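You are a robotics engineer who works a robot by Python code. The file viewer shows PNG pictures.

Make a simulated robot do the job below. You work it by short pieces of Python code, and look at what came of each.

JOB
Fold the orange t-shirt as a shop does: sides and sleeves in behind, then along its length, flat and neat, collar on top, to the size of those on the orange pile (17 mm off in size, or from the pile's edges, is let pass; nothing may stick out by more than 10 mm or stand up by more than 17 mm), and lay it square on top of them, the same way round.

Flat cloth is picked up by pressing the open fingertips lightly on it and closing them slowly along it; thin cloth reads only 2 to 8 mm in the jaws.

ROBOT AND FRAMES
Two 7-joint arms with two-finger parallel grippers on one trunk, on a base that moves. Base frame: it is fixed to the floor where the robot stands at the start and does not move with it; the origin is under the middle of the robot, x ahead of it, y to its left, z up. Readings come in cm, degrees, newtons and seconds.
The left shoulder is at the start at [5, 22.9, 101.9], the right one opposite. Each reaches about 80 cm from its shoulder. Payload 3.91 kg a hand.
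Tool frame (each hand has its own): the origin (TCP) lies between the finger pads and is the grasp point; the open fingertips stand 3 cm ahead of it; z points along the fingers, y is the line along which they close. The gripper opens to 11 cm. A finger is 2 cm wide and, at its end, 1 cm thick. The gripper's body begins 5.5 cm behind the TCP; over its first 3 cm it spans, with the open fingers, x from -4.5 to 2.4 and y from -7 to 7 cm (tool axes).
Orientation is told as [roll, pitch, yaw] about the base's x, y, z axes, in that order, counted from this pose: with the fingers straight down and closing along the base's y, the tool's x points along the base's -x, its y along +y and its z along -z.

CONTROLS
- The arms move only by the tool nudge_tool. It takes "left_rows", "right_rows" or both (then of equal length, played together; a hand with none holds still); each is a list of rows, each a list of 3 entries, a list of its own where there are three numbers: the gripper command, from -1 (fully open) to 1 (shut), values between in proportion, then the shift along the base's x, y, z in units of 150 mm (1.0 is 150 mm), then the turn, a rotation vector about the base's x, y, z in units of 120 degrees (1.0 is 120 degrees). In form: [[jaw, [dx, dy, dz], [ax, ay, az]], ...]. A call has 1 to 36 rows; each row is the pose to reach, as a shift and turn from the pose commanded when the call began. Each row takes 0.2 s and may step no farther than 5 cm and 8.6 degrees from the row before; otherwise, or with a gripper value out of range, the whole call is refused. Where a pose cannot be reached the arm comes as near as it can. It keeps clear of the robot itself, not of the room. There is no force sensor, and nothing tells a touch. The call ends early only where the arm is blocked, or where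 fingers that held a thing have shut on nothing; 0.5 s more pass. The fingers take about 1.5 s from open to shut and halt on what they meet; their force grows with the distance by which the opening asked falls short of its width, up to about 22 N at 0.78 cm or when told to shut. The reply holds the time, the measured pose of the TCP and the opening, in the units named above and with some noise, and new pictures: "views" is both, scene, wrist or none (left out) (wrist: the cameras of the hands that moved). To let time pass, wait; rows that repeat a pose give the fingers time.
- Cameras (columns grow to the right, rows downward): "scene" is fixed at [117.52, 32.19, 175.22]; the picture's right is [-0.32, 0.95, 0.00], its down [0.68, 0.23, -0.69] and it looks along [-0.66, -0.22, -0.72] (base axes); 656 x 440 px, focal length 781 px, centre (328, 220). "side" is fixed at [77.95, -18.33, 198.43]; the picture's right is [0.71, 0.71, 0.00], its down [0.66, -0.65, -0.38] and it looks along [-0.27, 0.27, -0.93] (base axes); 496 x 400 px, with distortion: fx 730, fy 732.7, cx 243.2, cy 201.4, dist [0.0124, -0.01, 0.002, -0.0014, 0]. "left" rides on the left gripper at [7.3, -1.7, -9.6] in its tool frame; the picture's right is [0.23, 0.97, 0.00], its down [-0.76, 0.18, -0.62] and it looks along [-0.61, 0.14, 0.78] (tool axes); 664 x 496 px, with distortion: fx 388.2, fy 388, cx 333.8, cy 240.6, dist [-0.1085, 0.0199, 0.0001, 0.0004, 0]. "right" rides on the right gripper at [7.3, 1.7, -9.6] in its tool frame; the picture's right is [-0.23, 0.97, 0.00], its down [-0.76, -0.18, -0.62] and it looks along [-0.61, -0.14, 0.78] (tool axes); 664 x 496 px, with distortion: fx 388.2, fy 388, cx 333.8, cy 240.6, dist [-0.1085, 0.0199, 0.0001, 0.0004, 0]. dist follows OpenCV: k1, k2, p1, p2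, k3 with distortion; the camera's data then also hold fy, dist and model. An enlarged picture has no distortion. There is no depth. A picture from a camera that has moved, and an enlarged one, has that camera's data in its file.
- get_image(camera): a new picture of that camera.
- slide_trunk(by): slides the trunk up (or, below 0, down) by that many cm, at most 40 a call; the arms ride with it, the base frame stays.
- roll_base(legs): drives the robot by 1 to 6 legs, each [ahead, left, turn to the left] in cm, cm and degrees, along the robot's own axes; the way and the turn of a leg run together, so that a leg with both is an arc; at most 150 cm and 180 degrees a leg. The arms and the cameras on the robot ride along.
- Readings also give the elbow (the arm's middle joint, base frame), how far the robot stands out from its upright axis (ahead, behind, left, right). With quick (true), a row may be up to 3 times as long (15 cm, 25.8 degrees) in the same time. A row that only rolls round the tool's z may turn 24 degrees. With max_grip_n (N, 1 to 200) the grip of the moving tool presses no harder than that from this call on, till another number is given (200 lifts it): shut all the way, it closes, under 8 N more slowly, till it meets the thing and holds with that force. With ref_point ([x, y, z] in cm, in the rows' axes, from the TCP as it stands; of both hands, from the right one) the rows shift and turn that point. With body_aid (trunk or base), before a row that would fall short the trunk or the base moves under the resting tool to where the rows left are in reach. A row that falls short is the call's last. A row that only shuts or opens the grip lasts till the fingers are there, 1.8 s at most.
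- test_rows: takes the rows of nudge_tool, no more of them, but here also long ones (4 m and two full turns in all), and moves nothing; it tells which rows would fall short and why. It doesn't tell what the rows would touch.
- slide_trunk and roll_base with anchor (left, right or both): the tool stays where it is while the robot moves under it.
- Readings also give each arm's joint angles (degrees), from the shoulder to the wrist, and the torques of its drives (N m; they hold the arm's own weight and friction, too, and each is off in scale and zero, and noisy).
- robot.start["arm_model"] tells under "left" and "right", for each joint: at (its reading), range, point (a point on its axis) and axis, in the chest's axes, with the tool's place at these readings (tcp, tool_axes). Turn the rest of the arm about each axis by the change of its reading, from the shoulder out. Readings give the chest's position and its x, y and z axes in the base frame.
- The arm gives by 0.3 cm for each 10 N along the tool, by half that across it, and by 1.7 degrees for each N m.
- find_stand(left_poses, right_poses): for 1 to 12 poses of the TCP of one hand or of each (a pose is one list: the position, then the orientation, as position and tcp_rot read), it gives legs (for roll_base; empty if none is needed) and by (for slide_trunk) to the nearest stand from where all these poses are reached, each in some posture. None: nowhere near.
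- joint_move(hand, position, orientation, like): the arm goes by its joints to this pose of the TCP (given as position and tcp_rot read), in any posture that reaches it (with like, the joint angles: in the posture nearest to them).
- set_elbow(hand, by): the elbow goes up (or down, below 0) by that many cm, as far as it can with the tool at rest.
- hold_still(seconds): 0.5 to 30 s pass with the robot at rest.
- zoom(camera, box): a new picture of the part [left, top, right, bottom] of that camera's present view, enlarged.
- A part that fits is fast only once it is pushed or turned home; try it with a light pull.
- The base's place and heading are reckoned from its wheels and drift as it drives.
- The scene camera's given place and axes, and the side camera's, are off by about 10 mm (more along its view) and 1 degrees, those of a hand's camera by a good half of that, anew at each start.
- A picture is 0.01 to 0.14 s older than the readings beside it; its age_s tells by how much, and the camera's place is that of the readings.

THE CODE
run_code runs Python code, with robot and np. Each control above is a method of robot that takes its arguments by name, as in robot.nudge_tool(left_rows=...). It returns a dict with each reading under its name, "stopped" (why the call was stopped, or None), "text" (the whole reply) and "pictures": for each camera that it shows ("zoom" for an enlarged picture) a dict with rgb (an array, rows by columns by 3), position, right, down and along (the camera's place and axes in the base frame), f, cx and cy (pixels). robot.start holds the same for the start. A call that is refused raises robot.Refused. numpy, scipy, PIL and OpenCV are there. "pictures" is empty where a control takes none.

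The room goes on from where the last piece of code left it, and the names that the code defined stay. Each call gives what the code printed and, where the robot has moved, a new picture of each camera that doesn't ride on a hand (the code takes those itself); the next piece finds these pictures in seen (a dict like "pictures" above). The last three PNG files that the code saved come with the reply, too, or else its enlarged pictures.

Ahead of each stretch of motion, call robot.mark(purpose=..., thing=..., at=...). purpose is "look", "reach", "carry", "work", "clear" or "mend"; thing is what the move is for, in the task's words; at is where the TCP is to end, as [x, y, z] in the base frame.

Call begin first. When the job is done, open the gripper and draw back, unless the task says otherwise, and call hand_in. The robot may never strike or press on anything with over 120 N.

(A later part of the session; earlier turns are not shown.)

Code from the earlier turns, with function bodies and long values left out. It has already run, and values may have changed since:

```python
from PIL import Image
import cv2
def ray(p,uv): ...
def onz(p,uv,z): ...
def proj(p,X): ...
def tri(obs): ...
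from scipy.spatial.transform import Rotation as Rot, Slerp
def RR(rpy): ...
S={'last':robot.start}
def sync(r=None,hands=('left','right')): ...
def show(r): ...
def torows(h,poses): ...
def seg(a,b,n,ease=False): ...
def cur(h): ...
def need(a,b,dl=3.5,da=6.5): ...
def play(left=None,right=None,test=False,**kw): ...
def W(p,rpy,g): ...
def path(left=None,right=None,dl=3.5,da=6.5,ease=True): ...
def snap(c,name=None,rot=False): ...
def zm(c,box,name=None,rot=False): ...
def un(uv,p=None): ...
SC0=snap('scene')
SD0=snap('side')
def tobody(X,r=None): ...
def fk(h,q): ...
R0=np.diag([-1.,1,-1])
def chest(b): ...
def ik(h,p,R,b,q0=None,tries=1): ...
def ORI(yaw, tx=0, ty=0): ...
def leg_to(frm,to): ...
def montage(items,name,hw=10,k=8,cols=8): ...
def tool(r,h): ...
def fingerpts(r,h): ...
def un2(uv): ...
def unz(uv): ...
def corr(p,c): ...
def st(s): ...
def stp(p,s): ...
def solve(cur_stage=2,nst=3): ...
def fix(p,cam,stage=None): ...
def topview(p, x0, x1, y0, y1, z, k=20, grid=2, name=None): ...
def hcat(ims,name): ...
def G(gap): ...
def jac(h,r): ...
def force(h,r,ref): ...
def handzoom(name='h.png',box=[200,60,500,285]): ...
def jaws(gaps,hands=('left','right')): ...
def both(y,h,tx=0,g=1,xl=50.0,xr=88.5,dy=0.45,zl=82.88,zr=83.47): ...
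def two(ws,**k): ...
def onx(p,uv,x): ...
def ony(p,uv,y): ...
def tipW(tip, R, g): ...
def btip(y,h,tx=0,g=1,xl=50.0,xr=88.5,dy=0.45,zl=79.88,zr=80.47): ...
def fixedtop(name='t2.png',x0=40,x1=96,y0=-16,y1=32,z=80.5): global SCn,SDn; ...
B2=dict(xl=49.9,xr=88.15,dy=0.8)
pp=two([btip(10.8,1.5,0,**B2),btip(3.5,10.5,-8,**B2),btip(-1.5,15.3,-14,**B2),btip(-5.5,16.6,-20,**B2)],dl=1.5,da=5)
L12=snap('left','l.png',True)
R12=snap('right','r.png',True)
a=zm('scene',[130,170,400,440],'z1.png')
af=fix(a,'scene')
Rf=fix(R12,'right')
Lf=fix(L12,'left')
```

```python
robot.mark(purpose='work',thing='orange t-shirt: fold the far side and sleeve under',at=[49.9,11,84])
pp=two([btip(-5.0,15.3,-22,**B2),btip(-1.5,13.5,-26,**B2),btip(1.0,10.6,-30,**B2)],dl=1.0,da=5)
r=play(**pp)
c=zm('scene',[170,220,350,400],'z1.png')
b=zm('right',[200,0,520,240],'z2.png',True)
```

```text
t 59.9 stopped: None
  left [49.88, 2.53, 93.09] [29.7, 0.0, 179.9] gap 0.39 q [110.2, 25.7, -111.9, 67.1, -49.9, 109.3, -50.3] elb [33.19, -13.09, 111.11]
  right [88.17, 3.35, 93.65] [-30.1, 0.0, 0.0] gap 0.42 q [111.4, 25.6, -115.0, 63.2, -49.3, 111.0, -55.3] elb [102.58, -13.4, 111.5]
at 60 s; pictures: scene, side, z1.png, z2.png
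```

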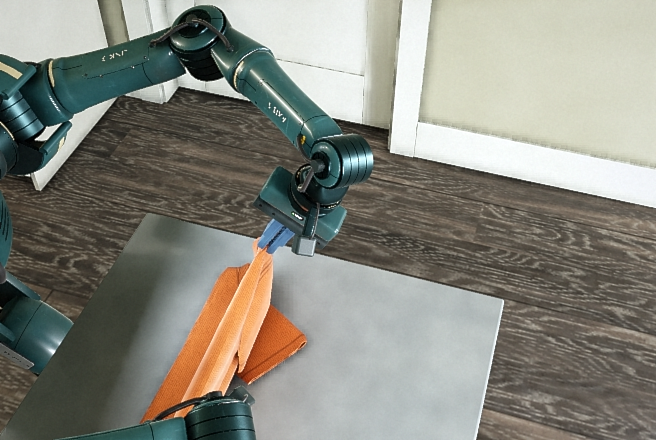

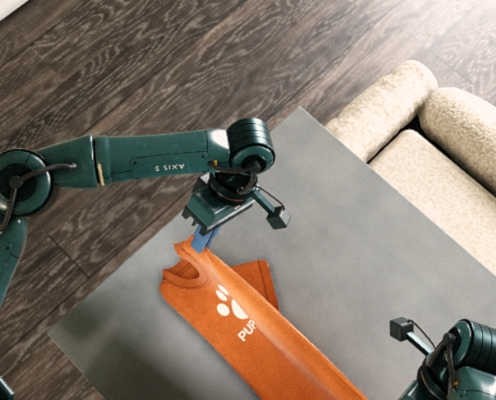

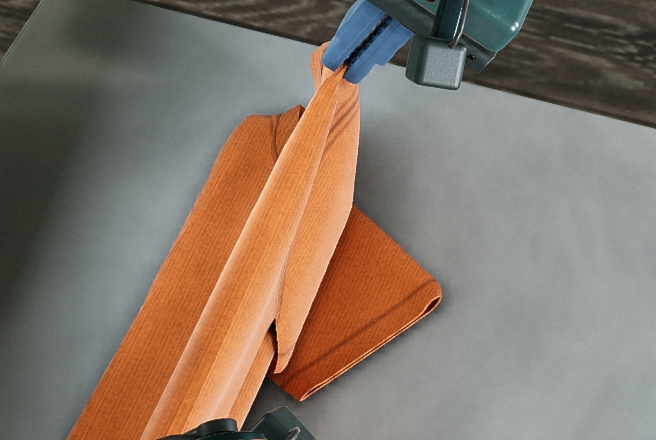

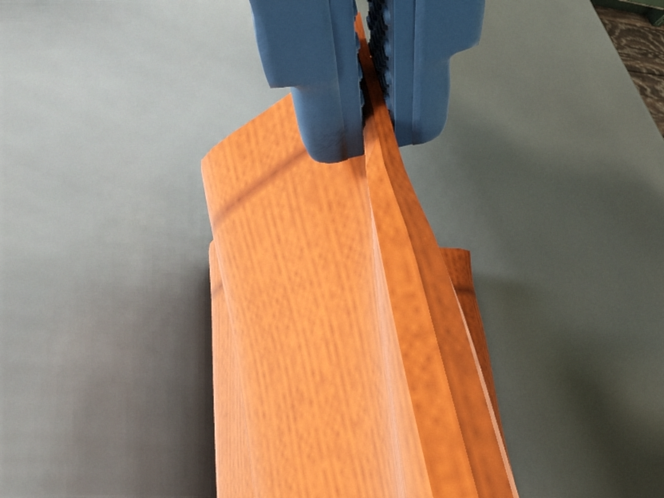

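```python
pp=two([btip(3.2,8.6,-31,**B2),btip(4.6,5.6,-31,**B2),btip(8.0,4.0,-24,**B2),btip(10.2,1.4,-18,**B2)],dl=1.0,da=4)
t=play(**pp,test=True)
if 'every row' in t['text']:
    r=play(**pp)
    c=zm('scene',[170,240,370,440],'z1.png')
    L13=snap('left');R13=snap('right')
    hcat([Image.fromarray(L13['rgb']).rotate(180),Image.fromarray(R13['rgb']).rotate(180)],'h.png')
    fixedtop(z=81)
```

```text
every row is in reach
t 64.0 stopped: None
  left [49.9, 11.12, 84.21] [18.0, 0.1, 179.8] gap 0.37 q [99.8, 16.4, -114.7, 47.1, -59.8, 97.0, -63.4] elb [38.0, -10.31, 106.32]
  right [88.12, 11.92, 84.79] [-17.8, -0.1, -0.2] gap 0.41 q [99.9, 16.2, -115.9, 42.5, -59.6, 98.5, -67.5] elb [97.7, -10.5, 106.28]
at 64 s; pictures: scene, side, z1.png, h.png, t2.png
```

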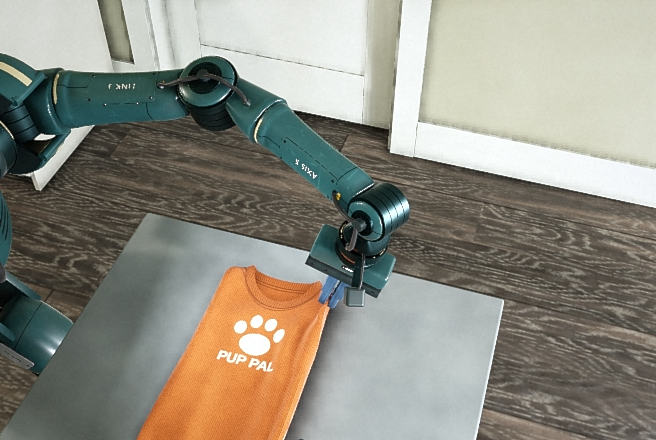

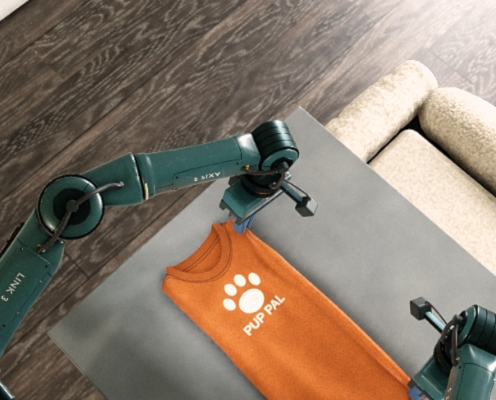

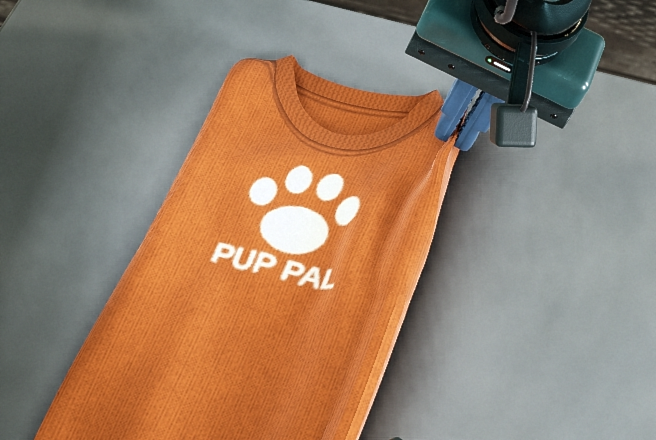

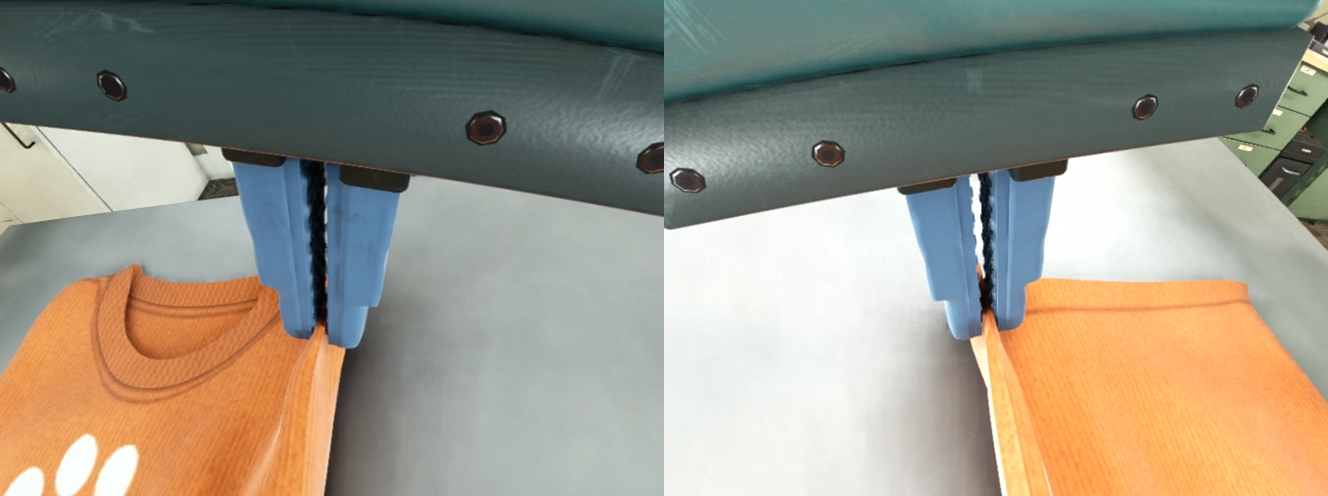

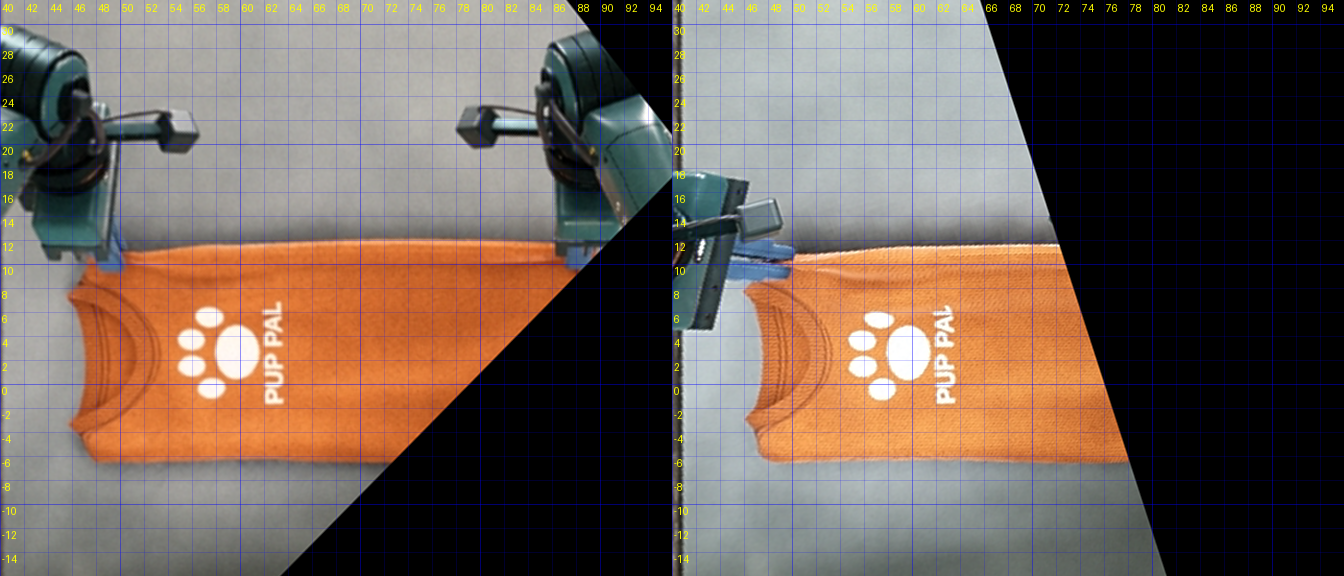

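```python
robot.mark(purpose='clear',thing='orange t-shirt',at=[50,11.5,90])
pp=two([btip(10.4,1.5,-17,G(1.8),**B2),btip(10.8,1.7,-15,G(3.2),**B2),btip(11.5,2.0,-12,G(4),**B2),btip(12.2,2.9,-8,G(4),**B2),btip(11.0,7.5,0,G(4),**B2)],dl=1.0,da=5)
r=play(**pp)
L14=snap('left');R14=snap('right')
hcat([Image.fromarray(L14['rgb']).rotate(180),Image.fromarray(R14['rgb']).rotate(180)],'h.png')
c=zm('scene',[130,240,370,440],'z1.png')
fixedtop(z=81)
```

```text
t 66.5 stopped: None
  left [49.87, 11.02, 90.5] [0.1, -0.1, -180.0] gap 3.9 q [112.7, 26.4, -115.6, 70.4, -65.9, 83.6, -51.8] elb [32.81, -13.59, 112.11]
  right [88.19, 11.86, 91.03] [0.3, -0.2, -0.3] gap 3.95 q [113.5, 27.1, -117.3, 67.7, -64.9, 83.8, -55.7] elb [103.3, -14.11, 112.4]
at 66 s; pictures: scene, side, h.png, z1.png, t2.png
```

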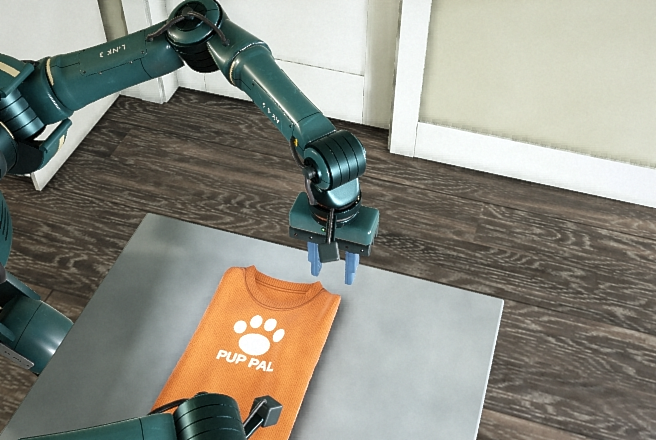

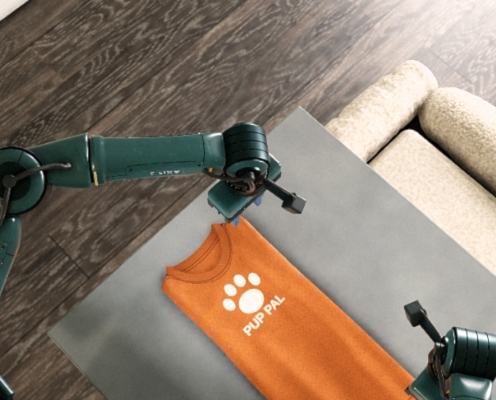

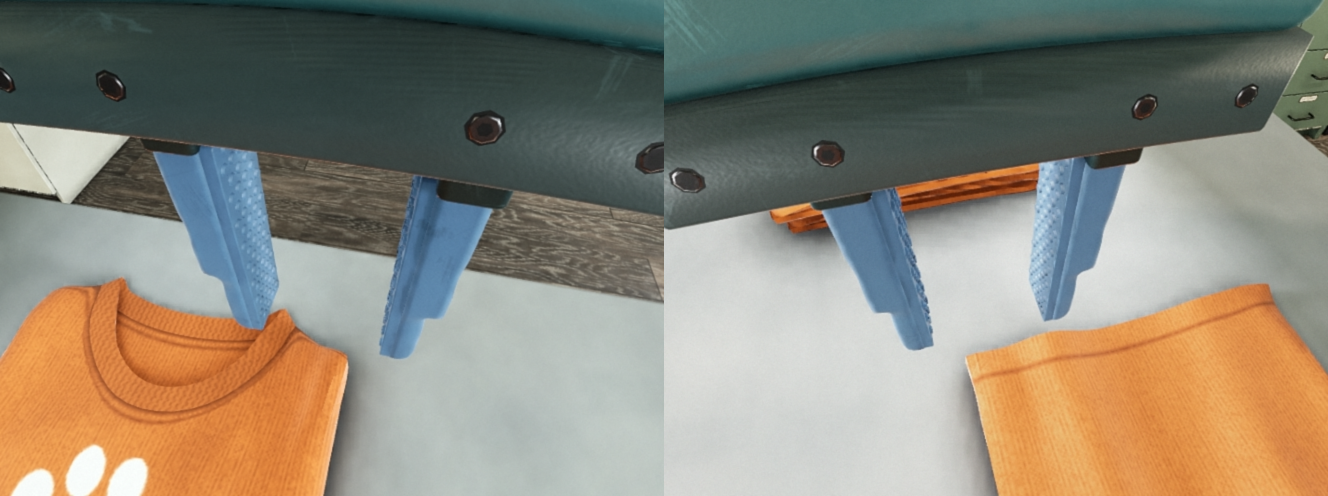

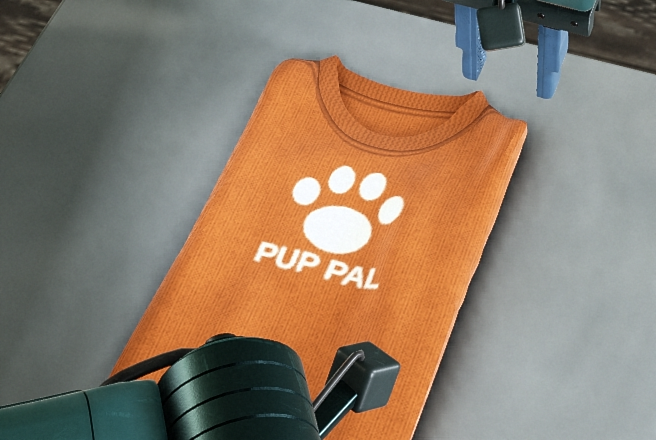

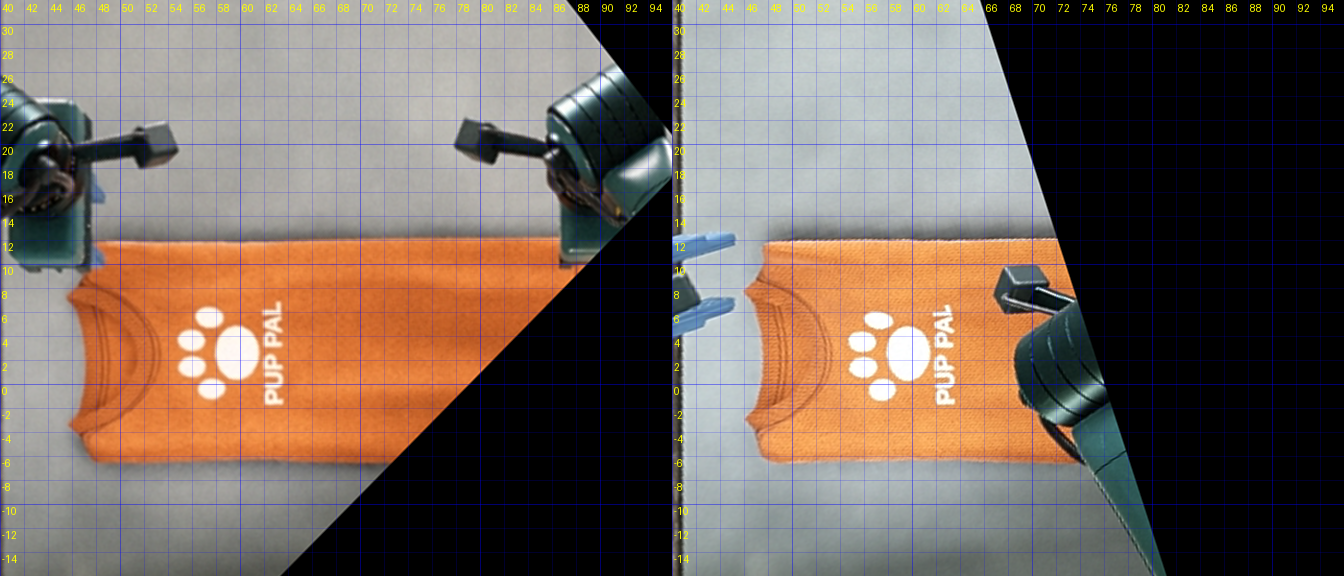

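```python
Rf=fix(R14,'right');Rg=fix(R13,'right');sd=fix(SDn,'side');sc=fix(SCn,'scene');Lf=fix(L14,'left')
hcat([topview(Lf,42,60,-9,16,80.7,26,1),topview(Rf,76,94,-9,16,81.2,26,1)],'t1.png')
def blobs(p):
    im=p['rgb'].astype(int);m=((im[...,2]>190)&(im[...,0]>200)).astype(np.uint8)
    n,lab,stats,cen=cv2.connectedComponentsWithStats(m)
    return [(cen[i].round(1),stats[i,4]) for i in range(1,n) if 40<stats[i,4]<1200]
b1=blobs(SDn);b2=blobs(SCn)
def near(bl,uv): return min(bl,key=lambda b:np.linalg.norm(b[0]-uv))[0]
b10=blobs(SD0);b20=blobs(SC0)
for nm,(x,y) in dict(pad=(59.7,2.6),t1=(57.5,5.6),t2=(56,3.7),t3=(56,1.4),t4=(57.6,-.4)).items():
    X=np.array([x,y,81.]);X0=np.array([x,y+2.75,80.2]);s0,c0=fix(SD0,'side'),fix(SC0,'scene')
    print(nm,tri([(sd,near(b1,proj(sd,X)[0])),(sc,near(b2,proj(sc,X)[0]))]),tri([(s0,near(b10,proj(s0,X0)[0])),(c0,near(b20,proj(c0,X0)[0]))]))
b=zm('right',[40,0,400,270],'z2.png',True)
c=zm('side',[230,240,430,400],'z1.png')
```

```text
pad (array([59.75,  2.57, 81.04]), [0.02, 0.02]) (array([59.93,  5.36, 80.22]), [0.01, 0.01])
t1 (array([57.57,  5.44, 81.49]), [0.0, 0.0]) (array([57.74,  8.37, 80.25]), [0.01, 0.01])
t2 (array([56.02,  3.58, 81.27]), [0.01, 0.01]) (array([56.07,  6.47, 80.25]), [0.01, 0.01])
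t3 (array([56.07,  1.42, 81.14]), [0.02, 0.02]) (array([56.06,  4.29, 80.22]), [0.01, 0.01])
t4 (array([57.68, -0.41, 81.19]), [0.01, 0.01]) (array([57.74,  2.39, 80.23]), [0.0, 0.0])
at 66 s; pictures: t1.png, z2.png, z1.png
```

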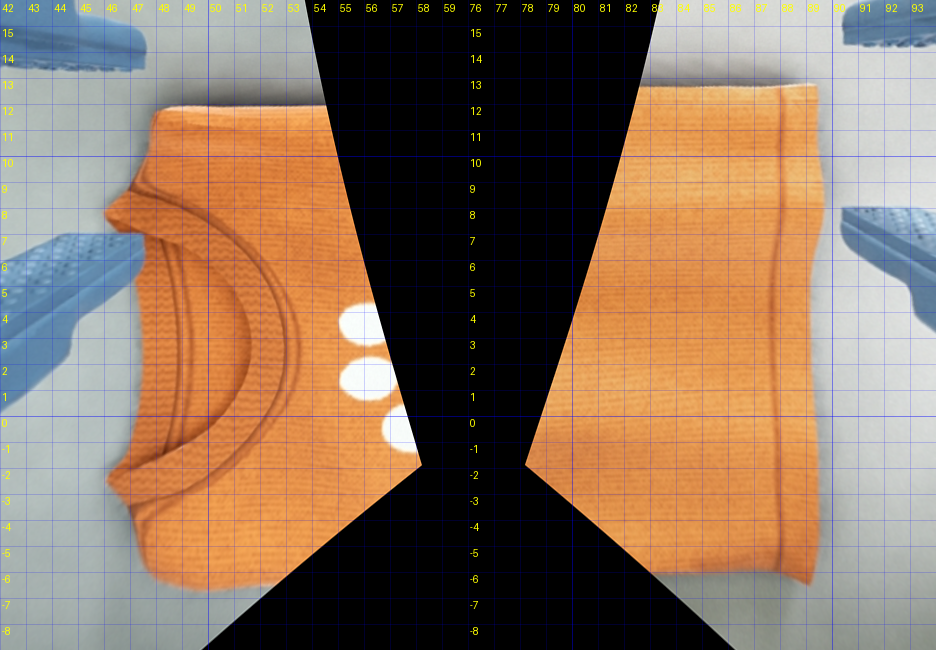

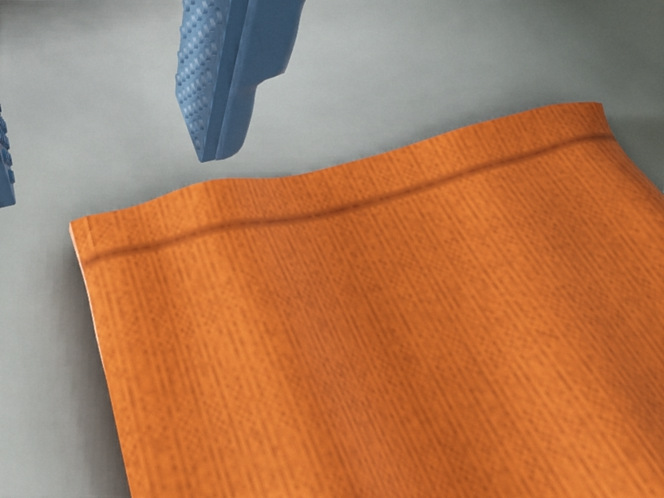

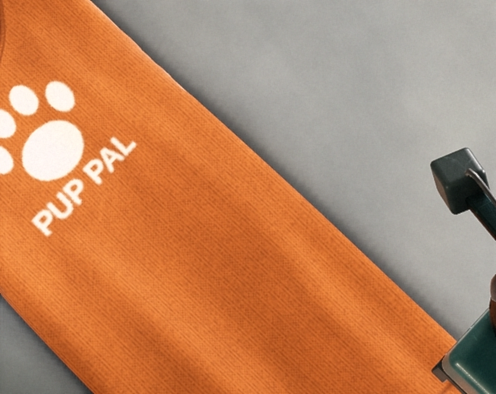

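```python
from scipy.ndimage import gaussian_filter
def mosaic(cam,x0,x1,y0,y1,z,size):
    p=fix(snap(cam),cam)
    uv=proj(p,np.array([[x,y,z] for x in(x0,x1) for y in(y0,y1)]))
    H,Wd=p['rgb'].shape[:2]
    u0,v0=np.maximum(uv.min(0)-8,0);u1,v1=np.minimum(uv.max(0)+8,[Wd,H])
    return fix(zm(cam,[int(u0),int(v0),int(u1),int(v1)]),cam)
def gray_on(p,Xg,Yg,z):
    uv=proj(p,np.stack([Xg.ravel(),Yg.ravel(),np.full(Xg.size,z)],1)).astype(np.float32)
    g=np.log(p['rgb'].astype(np.float32)[...,:2].sum(2)+20)
    return cv2.remap(g,uv[:,0].reshape(Xg.shape),uv[:,1].reshape(Xg.shape),cv2.INTER_CUBIC,borderMode=cv2.BORDER_REPLICATE)
def sweep(pa,pb,x0,x1,y0,y1,zs,k=20,win=9,hp=4):
    Xg,Yg=np.meshgrid(x0+(np.arange(int((x1-x0)*k))+.5)/k,y1-(np.arange(int((y1-y0)*k))+.5)/k);Sx=[]
    for z in zs:
        a=gray_on(pa,Xg,Yg,z);b=gray_on(pb,Xg,Yg,z)
        a=gaussian_filter(a,.7)-gaussian_filter(a,hp);b=gaussian_filter(b,.7)-gaussian_filter(b,hp)
        Sx.append(gaussian_filter(a*b,win)/np.sqrt(gaussian_filter(a*a,win)*gaussian_filter(b*b,win)+1e-12))
    Sx=np.array(Sx);return zs[Sx.argmax(0)],Sx.max(0)
def hmap(x0,x1,y0,y1,zs):
    Hs=[];Cs=[]
    for ya,yb in (((y0+y1)/2,y1),(y0,(y0+y1)/2)):
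        rowH=[];rowC=[]
        for xa in np.arange(x0,x1,10):
            pa=mosaic('side',xa,xa+10,ya,yb,81,0);pb=mosaic('scene',xa,xa+10,ya,yb,81,0)
            h,c=sweep(pa,pb,xa,xa+10,ya,yb,zs);rowH.append(h);rowC.append(c)
        Hs.append(np.hstack(rowH));Cs.append(np.hstack(rowC))
    return np.vstack(Hs),np.vstack(Cs)
zs=np.arange(79.8,83.0,0.06)
H,Cn=hmap(46,76,-8,14,zs)
col=cv2.applyColorMap(np.clip((H-79.8)/3.2*255,0,255).astype(np.uint8),cv2.COLORMAP_TURBO)[...,::-1].copy();col[Cn<0.25]=0
np.set_printoptions(linewidth=200)
print((H[20::20,40::40]-79.82).round(1));print(np.median(Cn))
Image.fromarray(col).resize((1200,880),Image.NEAREST).save('hm.png')
```

```text
[[ 2.   0.9  0.8  0.6  0.6  0.7  0.6  0.8  0.9  0.9  0.9  0.9  0.9  2.7]
 [ 0.9  0.9  0.8  0.6  0.6  0.7  0.6  0.8  0.8  0.9  0.9  0.9  0.9  3.2]
 [ 1.2  0.9  0.8  0.6  0.6  0.7  0.6  0.8  0.9  0.9  0.9  0.9  0.9  0.2]
 [ 1.2  0.9  1.1 -0.   1.6  1.7  1.8  1.8  1.7  1.6  1.7  2.9  1.6  1.1]
 [ 0.4  0.7  1.   1.2  1.5  1.7  1.8  1.8  0.2  1.8  1.1  2.9  0.   1.2]
 [ 0.5  0.6  0.9  1.3  0.2  0.4  0.3  2.   0.2  1.8  2.2  1.1  2.9  3.2]
 [ 0.5  0.6  0.8  1.4  1.8  2.   0.4  1.4  1.7  3.   1.8  2.7  2.7  2.3]
 [ 0.2  0.5  0.8  1.4  1.7  1.8  1.1  1.3  1.4  2.3  0.3  0.8  0.5  0.2]
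 [ 0.2  0.5  0.9  1.2  1.5  1.2  1.2  1.2  1.2  0.6  3.2  3.1  0.5  3.1]
 [ 0.2  0.   0.9  1.2  1.4  1.2  1.2  1.2  1.2  0.6  3.1  3.2  2.4  3. ]
 [ 0.2  0.   0.1  1.2  1.1  1.4  1.4  1.4  1.1  0.6  3.1  2.4  2.5  3. ]
 [ 0.2  0.   0.   1.2  1.2  1.2  1.3  1.4  1.2  0.6  3.2  1.4  0.5  0. ]
 [ 0.2  1.5  1.3  1.2  1.1  1.2  1.2  1.2  1.2  0.7  2.3  2.4  0.8 -0. ]
 [ 0.2  0.6  1.3  1.1  1.2  1.2  1.2  1.1  1.1  1.1  1.1  0.2  2.   2.7]
 [ 0.2  0.6  1.3  1.1  1.3  1.3  1.2  1.2  1.1  1.2  2.7  0.8  1.7  3.1]
 [ 0.2 -0.   0.8  2.4  1.3  1.3  1.2  1.1  1.1  0.7  2.7  0.8  0.2  3.1]
 [ 0.5  0.3  0.9  1.1  1.4  2.8  1.2  1.2  1.2  1.2  2.7  2.7  1.5  2.5]
 [ 0.5  0.5  2.1  3.   1.4  2.9  1.7  2.9  2.7  1.9  0.3  2.9  2.4  2.5]
 [ 0.9  1.5  1.5  1.5  0.2  0.2  0.2  1.3  1.8  0.5  1.5  1.5  3.   2. ]
 [ 1.   1.1  0.9  0.9  0.9  1.1  1.1  1.2  0.9  0.9  1.   1.1  1.2 -0. ]
 [ 1.1  1.1  0.8  0.9  0.9  1.1  1.1  1.1  0.9  0.9  1.   1.1  1.1 -0. ]]
0.42774898
at 66 s; pictures: hm.png
```

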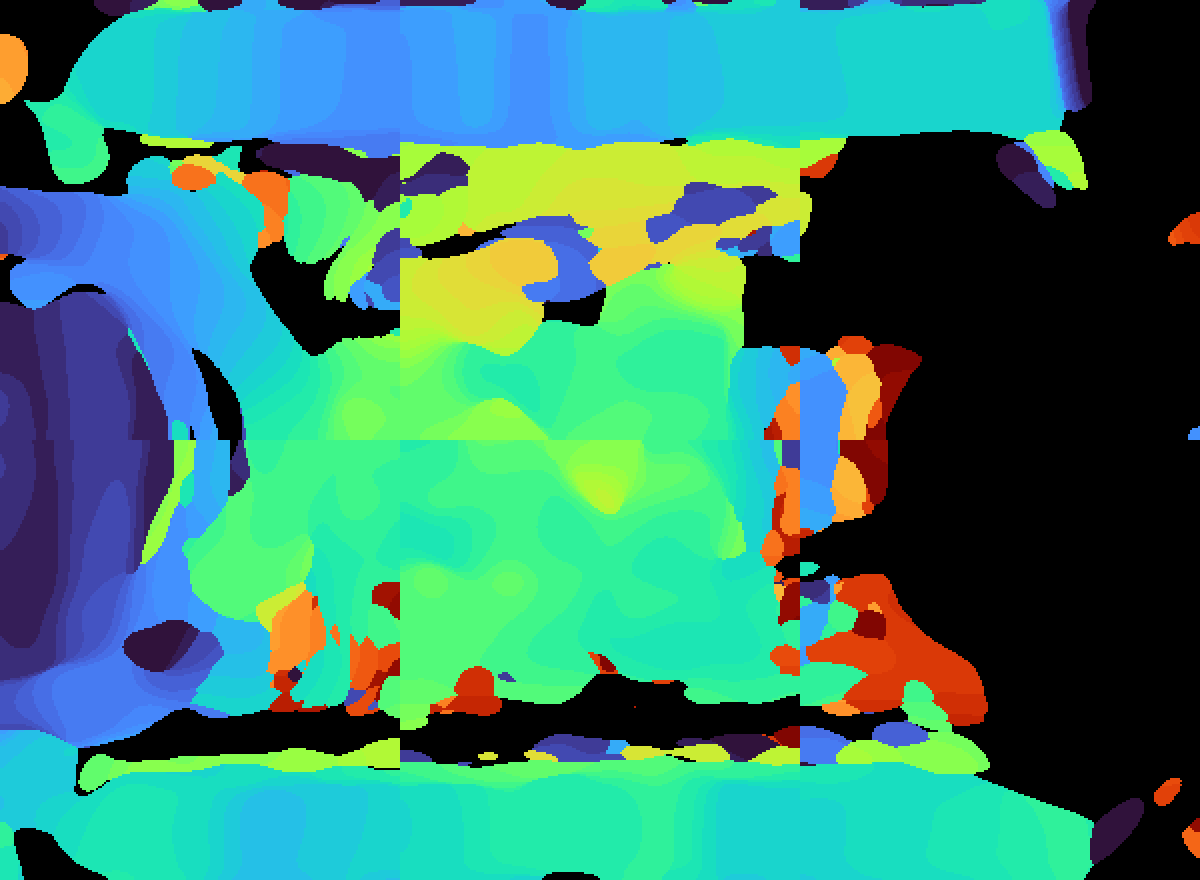

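```python
b=(67.82,-45.2,90,101.88)
qR=np.array(S['last']['right_joint angles']);qL=np.array(S['last']['left_joint angles'])
for pos,rpy in [([100,-4,87.5],[0,0,120]),([99,-3,86.5],[0,-15,125]),([98,-2,86],[0,-20,130]),([97,0,86],[0,-20,135]),([96,1,85.5],[0,-25,140])]:
    q=qR.copy();q[6]=-160
    print(pos,rpy,*ik('right',pos,RR(rpy),b,q0=q))
for tl,tr in((15,-15),(17,-10),(20,-7)):
    Lw=tipW([68.4,-4.9,80.3],ORI(270,tl),G(5));Rw=tipW([68.4,11.2,80.9],ORI(90,tr),G(5))
    q=qR.copy();q[6]=-120;q2=qL.copy();q2[6]=80
    print(tl,tr,ik('left',Lw[0],Lw[1],b,q0=q2),ik('right',Rw[0],Rw[1],b,q0=q))
    rows=dict(left=seg(cur('left'),Lw,2),right=seg(cur('right'),Rw,2))
    play(**rows,test=True)
```

```text
[100, -4, 87.5] [0, 0, 120] [ 122.   66. -120.  111.  -78.   85. -168.] 0.0 [118. -28. 109.]
[99, -3, 86.5] [0, -15, 125] [  97.   75.  -92.  119.  -90.   79. -169.] 0.95 [120. -30. 103.]
[98, -2, 86] [0, -20, 130] [ 119.   73. -119.  121.  -90.   66. -169.] 2.12 [120. -31. 106.]
[97, 0, 86] [0, -20, 135] [ 122.   68. -124.  119.  -90.   62. -169.] 3.35 [119. -28. 108.]
[96, 1, 85.5] [0, -25, 140] [ 135.   62. -144.  120.  -91.   45. -169.] 4.37 [118. -28. 112.]
15 -15 (array([ 107.,   13., -107.,  111.,  -94.,   74.,   98.]), np.float64(0.0), array([ 40., -11., 110.])) (array([  92.,  -18., -111.,    8.,  -62.,  102., -154.]), np.float64(0.12), array([ 79., -11., 102.]))
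right hand would fall short: row 2 (row 2: joint 4 at its end (1 is at the shoulder); short by 0.6 cm and 2.0 degrees; no clear posture reaches the last pose from here; it does with the base 10.0 cm ahead and 0.0 to the left; it does with the tool turned by [21.0, 20.0, -5.0] degrees about the base axes; with body_aid the robot looks for a place from which the rows are in reach)
17 -10 (array([ 110.,   12., -110.,  113.,  -95.,   71.,  101.]), np.float64(0.0), array([ 40., -11., 112.])) (array([  97.,   -7., -112.,   34.,  -61.,   92., -143.]), np.float64(0.0), array([ 85., -10., 105.]))
every row is in reach
20 -7 (array([ 108.,   12., -109.,  114., -100.,   74.,  104.]), np.float64(0.0), array([ 40., -11., 111.])) (array([  99.,   -4., -112.,   41.,  -62.,   87., -139.]), np.float64(0.0), array([ 87., -10., 106.]))
every row is in reach
at 66 s; pictures: scene, side
```

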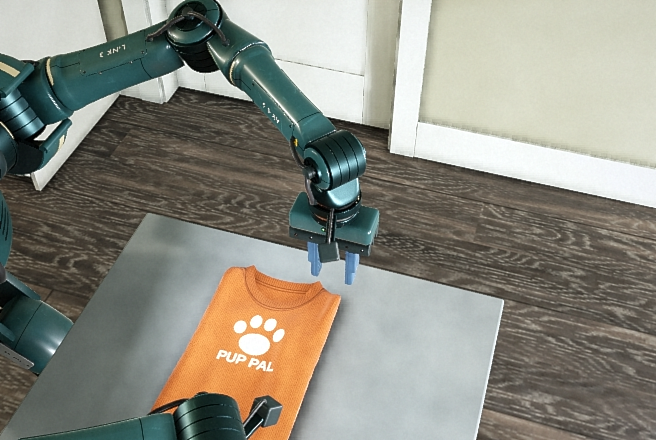

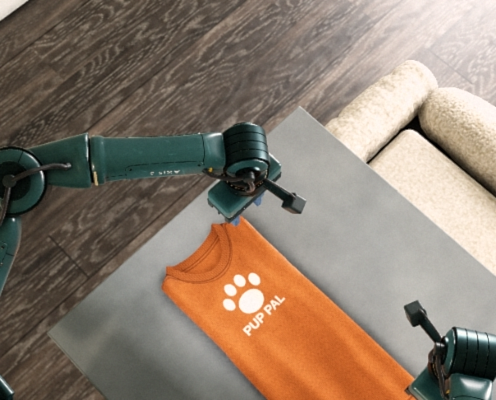

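```python
def campose(h,p,R,base=None):
    base=base or (R14 if h=='right' else L14)
    M=R.as_matrix()@R0;s=-1 if h=='left' else 1
    q=dict(base);q['position']=np.array(p)+M@np.array([7.3,1.7*s,-9.6])
    q['right']=M@np.array([-.23*s,.97,0]);q['down']=M@np.array([-.76,-.18*s,-.62]);q['along']=M@np.array([-.61,-.14*s,.78]);return q
T=np.array([[89.5,12,80.8],[89.5,4,80.8]])
for pos,rpy in [([102,-4,87],[0,-20,112]),([104,-3,88],[0,-22,112]),([102,-3,88],[-20,-20,110]),([102,-3,88],[20,-20,110]),([102,0,88],[25,-15,105]),([104,2,90],[30,-10,100]),([102,8,89],[0,65,0]),([102,4,89],[35,0,90])]:
    c=campose('right',pos,RR(rpy));d=T[0]-c['position']
    q=qR.copy();q[6]=-140 if rpy[2]>50 else -50
    print(pos,rpy,[np.array(un(u)).round(0) for u in proj(c,T)],round(abs(d[0])/np.linalg.norm(d),2),round(np.linalg.norm(d)),*ik('right',pos,RR(rpy),b,q0=q))
```

```text
[102, -4, 87] [0, -20, 112] [array([215., 211.]), array([165., 267.])] 0.45 33 [ 119.   83. -115.  122.  -91.   72. -163.] 0.0 [121. -35. 104.]
[104, -3, 88] [0, -22, 112] [array([193., 237.]), array([137., 295.])] 0.51 33 [ 120.   85. -114.  118.  -89.   72. -168.] 0.0 [121. -36. 104.]
[102, -3, 88] [-20, -20, 110] [array([140., 213.]), array([ 78., 265.])] 0.36 31 [ 123.   74. -120.  128. -110.   81. -142.] 0.0 [120. -31. 107.]
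[102, -3, 88] [20, -20, 110] [array([268., 232.]), array([229., 302.])] 0.54 33 [  30.   61.   -5.  110.  -90.  101. -169.] 1.58 [118. -31.  90.]
[102, 0, 88] [25, -15, 105] [array([247., 250.]), array([214., 338.])] 0.57 31 [  39.   56.  -12.   99.  -90.  105. -169.] 0.8 [116. -28.  89.]
[104, 2, 90] [30, -10, 100] [array([233., 291.]), array([214., 389.])] 0.61 31 [  47.   53.  -14.   87.  -89.  112. -169.] 0.31 [115. -25.  90.]
[102, 8, 89] [0, 65, 0] [array([260., 385.]), array([380., 358.])] 0.69 26 [ 87.  57. -95.  54. -22.  90. -98.] 0.0 [116. -22. 101.]
[102, 4, 89] [35, 0, 90] [array([227., 306.]), array([237., 419.])] 0.59 28 [ 102.   65. -102.   79.  -50.   82. -169.] 0.0 [118. -26. 105.]
at 66 s; pictures: none, as the robot has not moved
```

```python
robot.mark(purpose='look',thing='orange t-shirt: layers at the hem',at=[101.5,8,89.5])
pp=path(right=[W([101.5,8,89.5],[0,66,0],G(5))])
t=play(**pp,test=True)
if 'every row' in t['text']:
    r=play(**pp)
    R15=snap('right','r.png',True)
    uv=proj(fix(R15,'right'),np.array([[89.5,13.5,81],[89.5,-7.5,81]]));print(uv)
    u,v=proj(fix(R15,'right'),np.array([89.5,8,81]))[0]
    Z15=zm('right',[int(u-90),int(v-67),int(u+90),int(v+68)],'z1.png',True)
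    u,v=proj(fix(R15,'right'),np.array([89.5,-2,81]))[0]
    Z16=zm('right',[int(u-90),int(v-67),int(u+90),int(v+68)],'z2.png',True)
```

```text
every row is in reach
t 69.3 stopped: None
  left [49.89, 10.97, 90.51] [0.0, -0.1, -180.0] gap 3.9 q [112.7, 26.4, -115.6, 70.5, -65.9, 83.5, -51.7] elb [32.81, -13.59, 112.11]
  right [101.6, 8.01, 89.59] [0.4, 65.9, 0.2] gap 4.85 q [87.9, 56.3, -96.2, 53.9, -20.4, 89.4, -97.8] elb [115.49, -21.69, 100.88]
[[432.04739167 119.91506051]
 [140.32194076 189.40629707]]
at 69 s; pictures: scene, side, r.png, z1.png, z2.png
```

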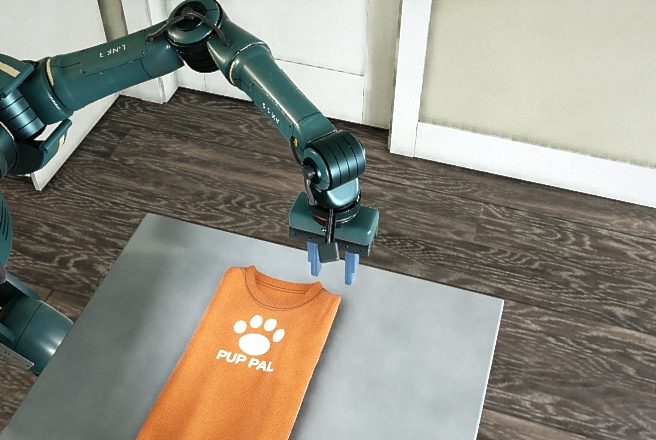

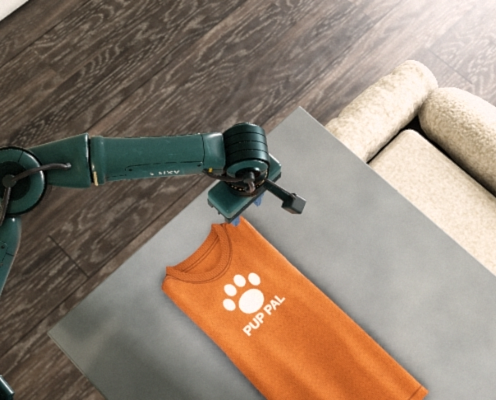

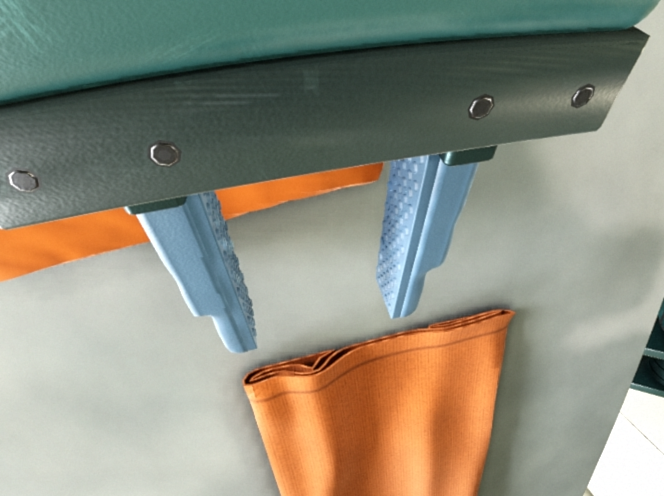

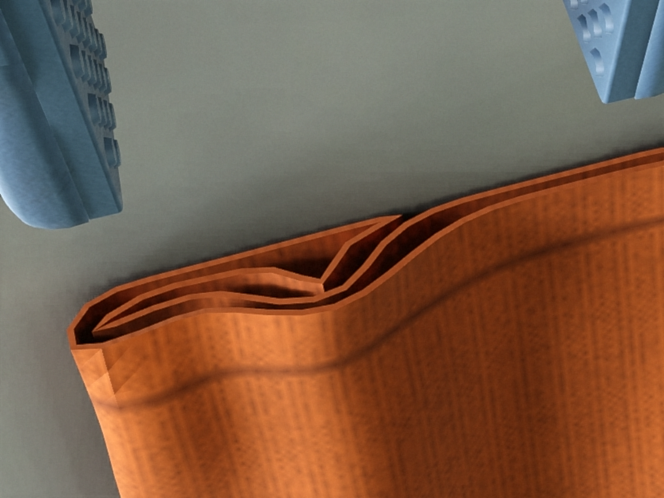

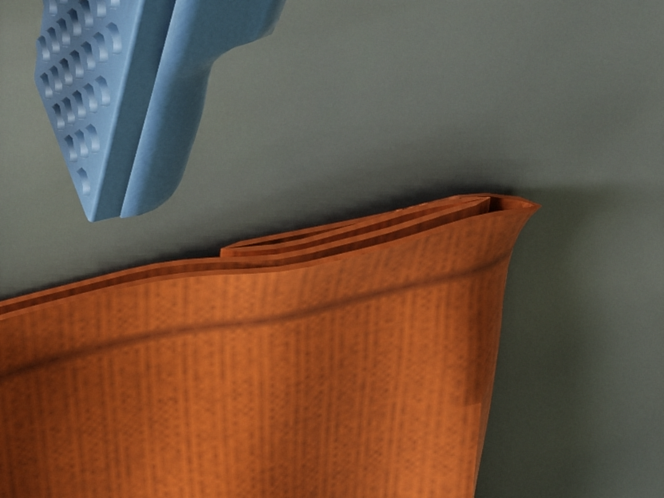

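```python
fixedtop(z=80.9,y0=-12,y1=18)
def rigid(c,yaw,lean=0,half=7.45,vl=14,vr=12,g=1,dz=0.6):
    # c: middle between the two fingertip centres (left hand's height); yaw 0 = hands side by side along x, facing +y
    Rg=Rot.from_euler('z',yaw,degrees=True)*Rot.from_euler('x',lean,degrees=True)
    ex=Rg.apply([1,0,0]);c=np.array(c,float)
    RL=Rg*ORI(180,0,-vl);RRr=Rg*ORI(0,0,vr)
    return tipW(c-half*ex,RL,g),tipW(c+half*ex+[0,0,dz],RRr,g)
a,b_=rigid([68.1,3.05,84],90,g=G(5.2));print(a[0],b_[0],(a[1].as_matrix()@R0).round(2))
mid=(W([60,0,91],ORI(235,8),G(4.6)),W([80,10,92],Rot.from_euler('xyz',[0,18,62],degrees=True),G(5.2)))
pp=two([mid,(a,b_)],dl=3.0,da=6.5)
def camgap(pp):
    o=[]
    for l,r_ in zip(pp['left'],pp['right']):
        cl=l[0]+(l[1].as_matrix()@R0)@[7.8,-1.7,-10.5];cr=r_[0]+(r_[1].as_matrix()@R0)@[7.8,1.7,-10.5]
        o.append(round(float(np.linalg.norm(cl-cr)),1))
    return o
print(camgap(pp),[round(min(x[0][2] for x in pp[h]),1) for h in pp])
t=play(**pp,test=True)
```

```text
[68.1        -5.12576569 86.91088718] [68.1        11.12373507 87.5344428 ] [[ 0.    1.    0.  ]
 [ 0.97 -0.    0.24]
 [ 0.24  0.   -0.97]]
[47.0, 43.7, 40.4, 37.2, 34.0, 30.9, 27.8, 24.8, 21.9, 19.1, 16.3, 13.7, 11.4, 9.3, 7.4, 5.9, 5.3, 5.8] [np.float64(86.9), np.float64(87.5)]
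every row is in reach
at 69 s; pictures: scene, side, t2.png
```

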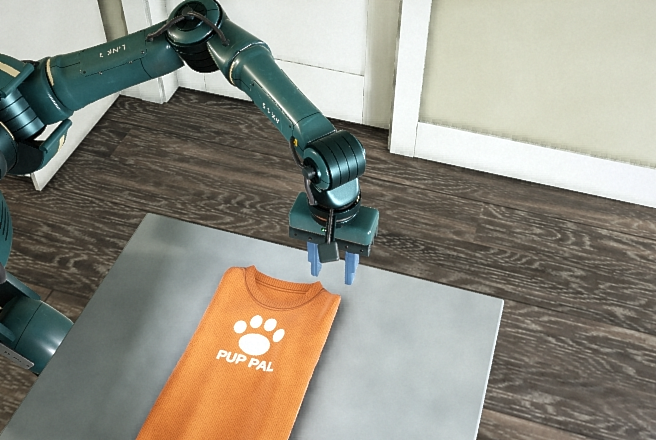

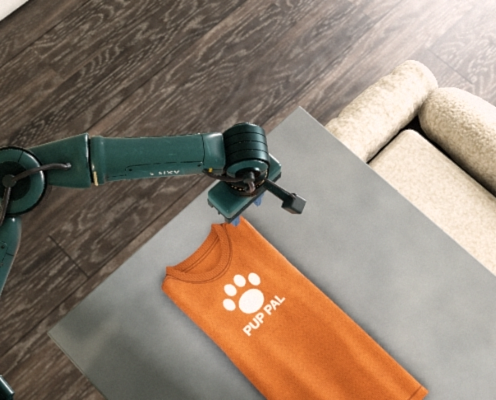

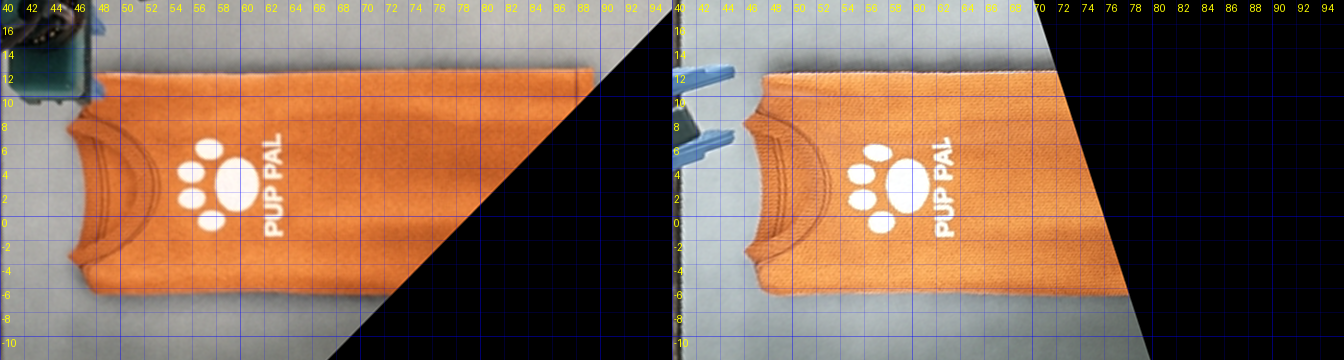

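```python
sd=fix(SDn,'side');sc=fix(SCn,'scene')
a1=zm('side',[255,165,325,225],'z1.png');a2=zm('scene',[290,205,380,275],'z2.png')
X,e=tri([(sc,(330,251)),(sd,(294,203))]);p,M=tool(S['last'],'left');print(X,e,(M.T@(X-p)).round(1))
for nm,uv in dict(outer=(306,202),outer2=(301,214)).items():
    for z in (100,101,102): print(nm,(M.T@(onz(sd,uv,z)-p)).round(1))
```

```text
[ 57.58  12.98 102.25] [0.15, 0.15] [  7.7  -2.  -11.8]
outer [ 8.4 -4.  -9.5]
outer [  8.6  -3.6 -10.5]
outer [  8.8  -3.3 -11.5]
outer2 [ 9.1 -2.1 -9.5]
outer2 [  9.4  -1.8 -10.5]
outer2 [  9.6  -1.5 -11.5]
at 69 s; pictures: z1.png, z2.png
```

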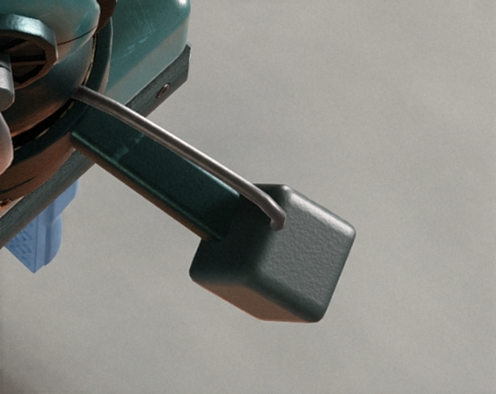

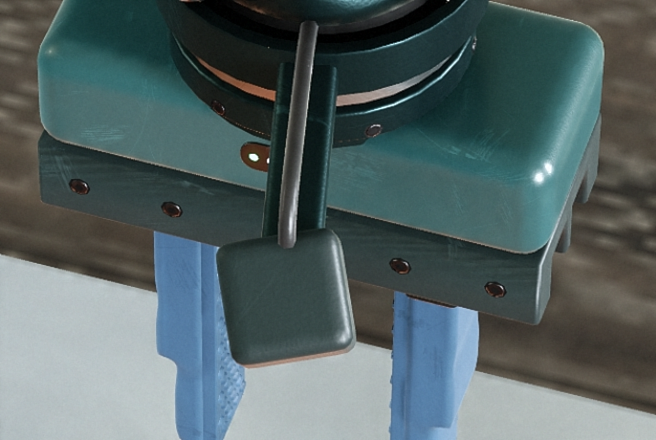

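```python
VV=dict(vl=15.5,vr=12)
robot.mark(purpose='reach',thing='orange t-shirt, mid-length fold line',at=[68.1,-5.2,87])
mid=(W([60,-2,91],ORI(235,11),G(4.6)),W([80,11,92],Rot.from_euler('xyz',[0,18,62],degrees=True),G(5.2)))
pp=two([mid,rigid([68.1,3.05,84],90,g=G(5.2),**VV)],dl=3.0,da=6.5);print(camgap(pp))
r=play(**pp);r16=r
L16=snap('left');R16=snap('right')
hcat([Image.fromarray(L16['rgb']).rotate(180),Image.fromarray(R16['rgb']).rotate(180)],'h.png')
hcat([topview(fix(L16,'left'),52,84,-12,6,80.7,20,1),topview(fix(R16,'right'),52,84,0,18,81.3,20,1)],'t1.png')
a2=zm('scene',[150,270,320,440],'z2.png')
```

```text
[47.0, 43.7, 40.5, 37.2, 34.1, 31.0, 28.0, 25.0, 22.2, 19.5, 16.9, 14.4, 12.2, 10.2, 8.4, 6.9, 6.1, 6.2]
t 73.4 stopped: None
  left [68.17, -5.23, 86.97] [-0.2, 15.6, -89.7] gap 5.1 q [130.2, 6.3, -123.1, 110.3, -73.7, 55.3, 91.9] elb [43.29, -15.99, 121.01]
  right [68.12, 11.14, 87.57] [0.2, 11.9, 89.8] gap 5.15 q [98.5, -8.7, -105.6, 28.7, -64.0, 99.0, -143.4] elb [84.19, -10.41, 105.81]
at 73 s; pictures: scene, side, h.png, t1.png, z2.png
```

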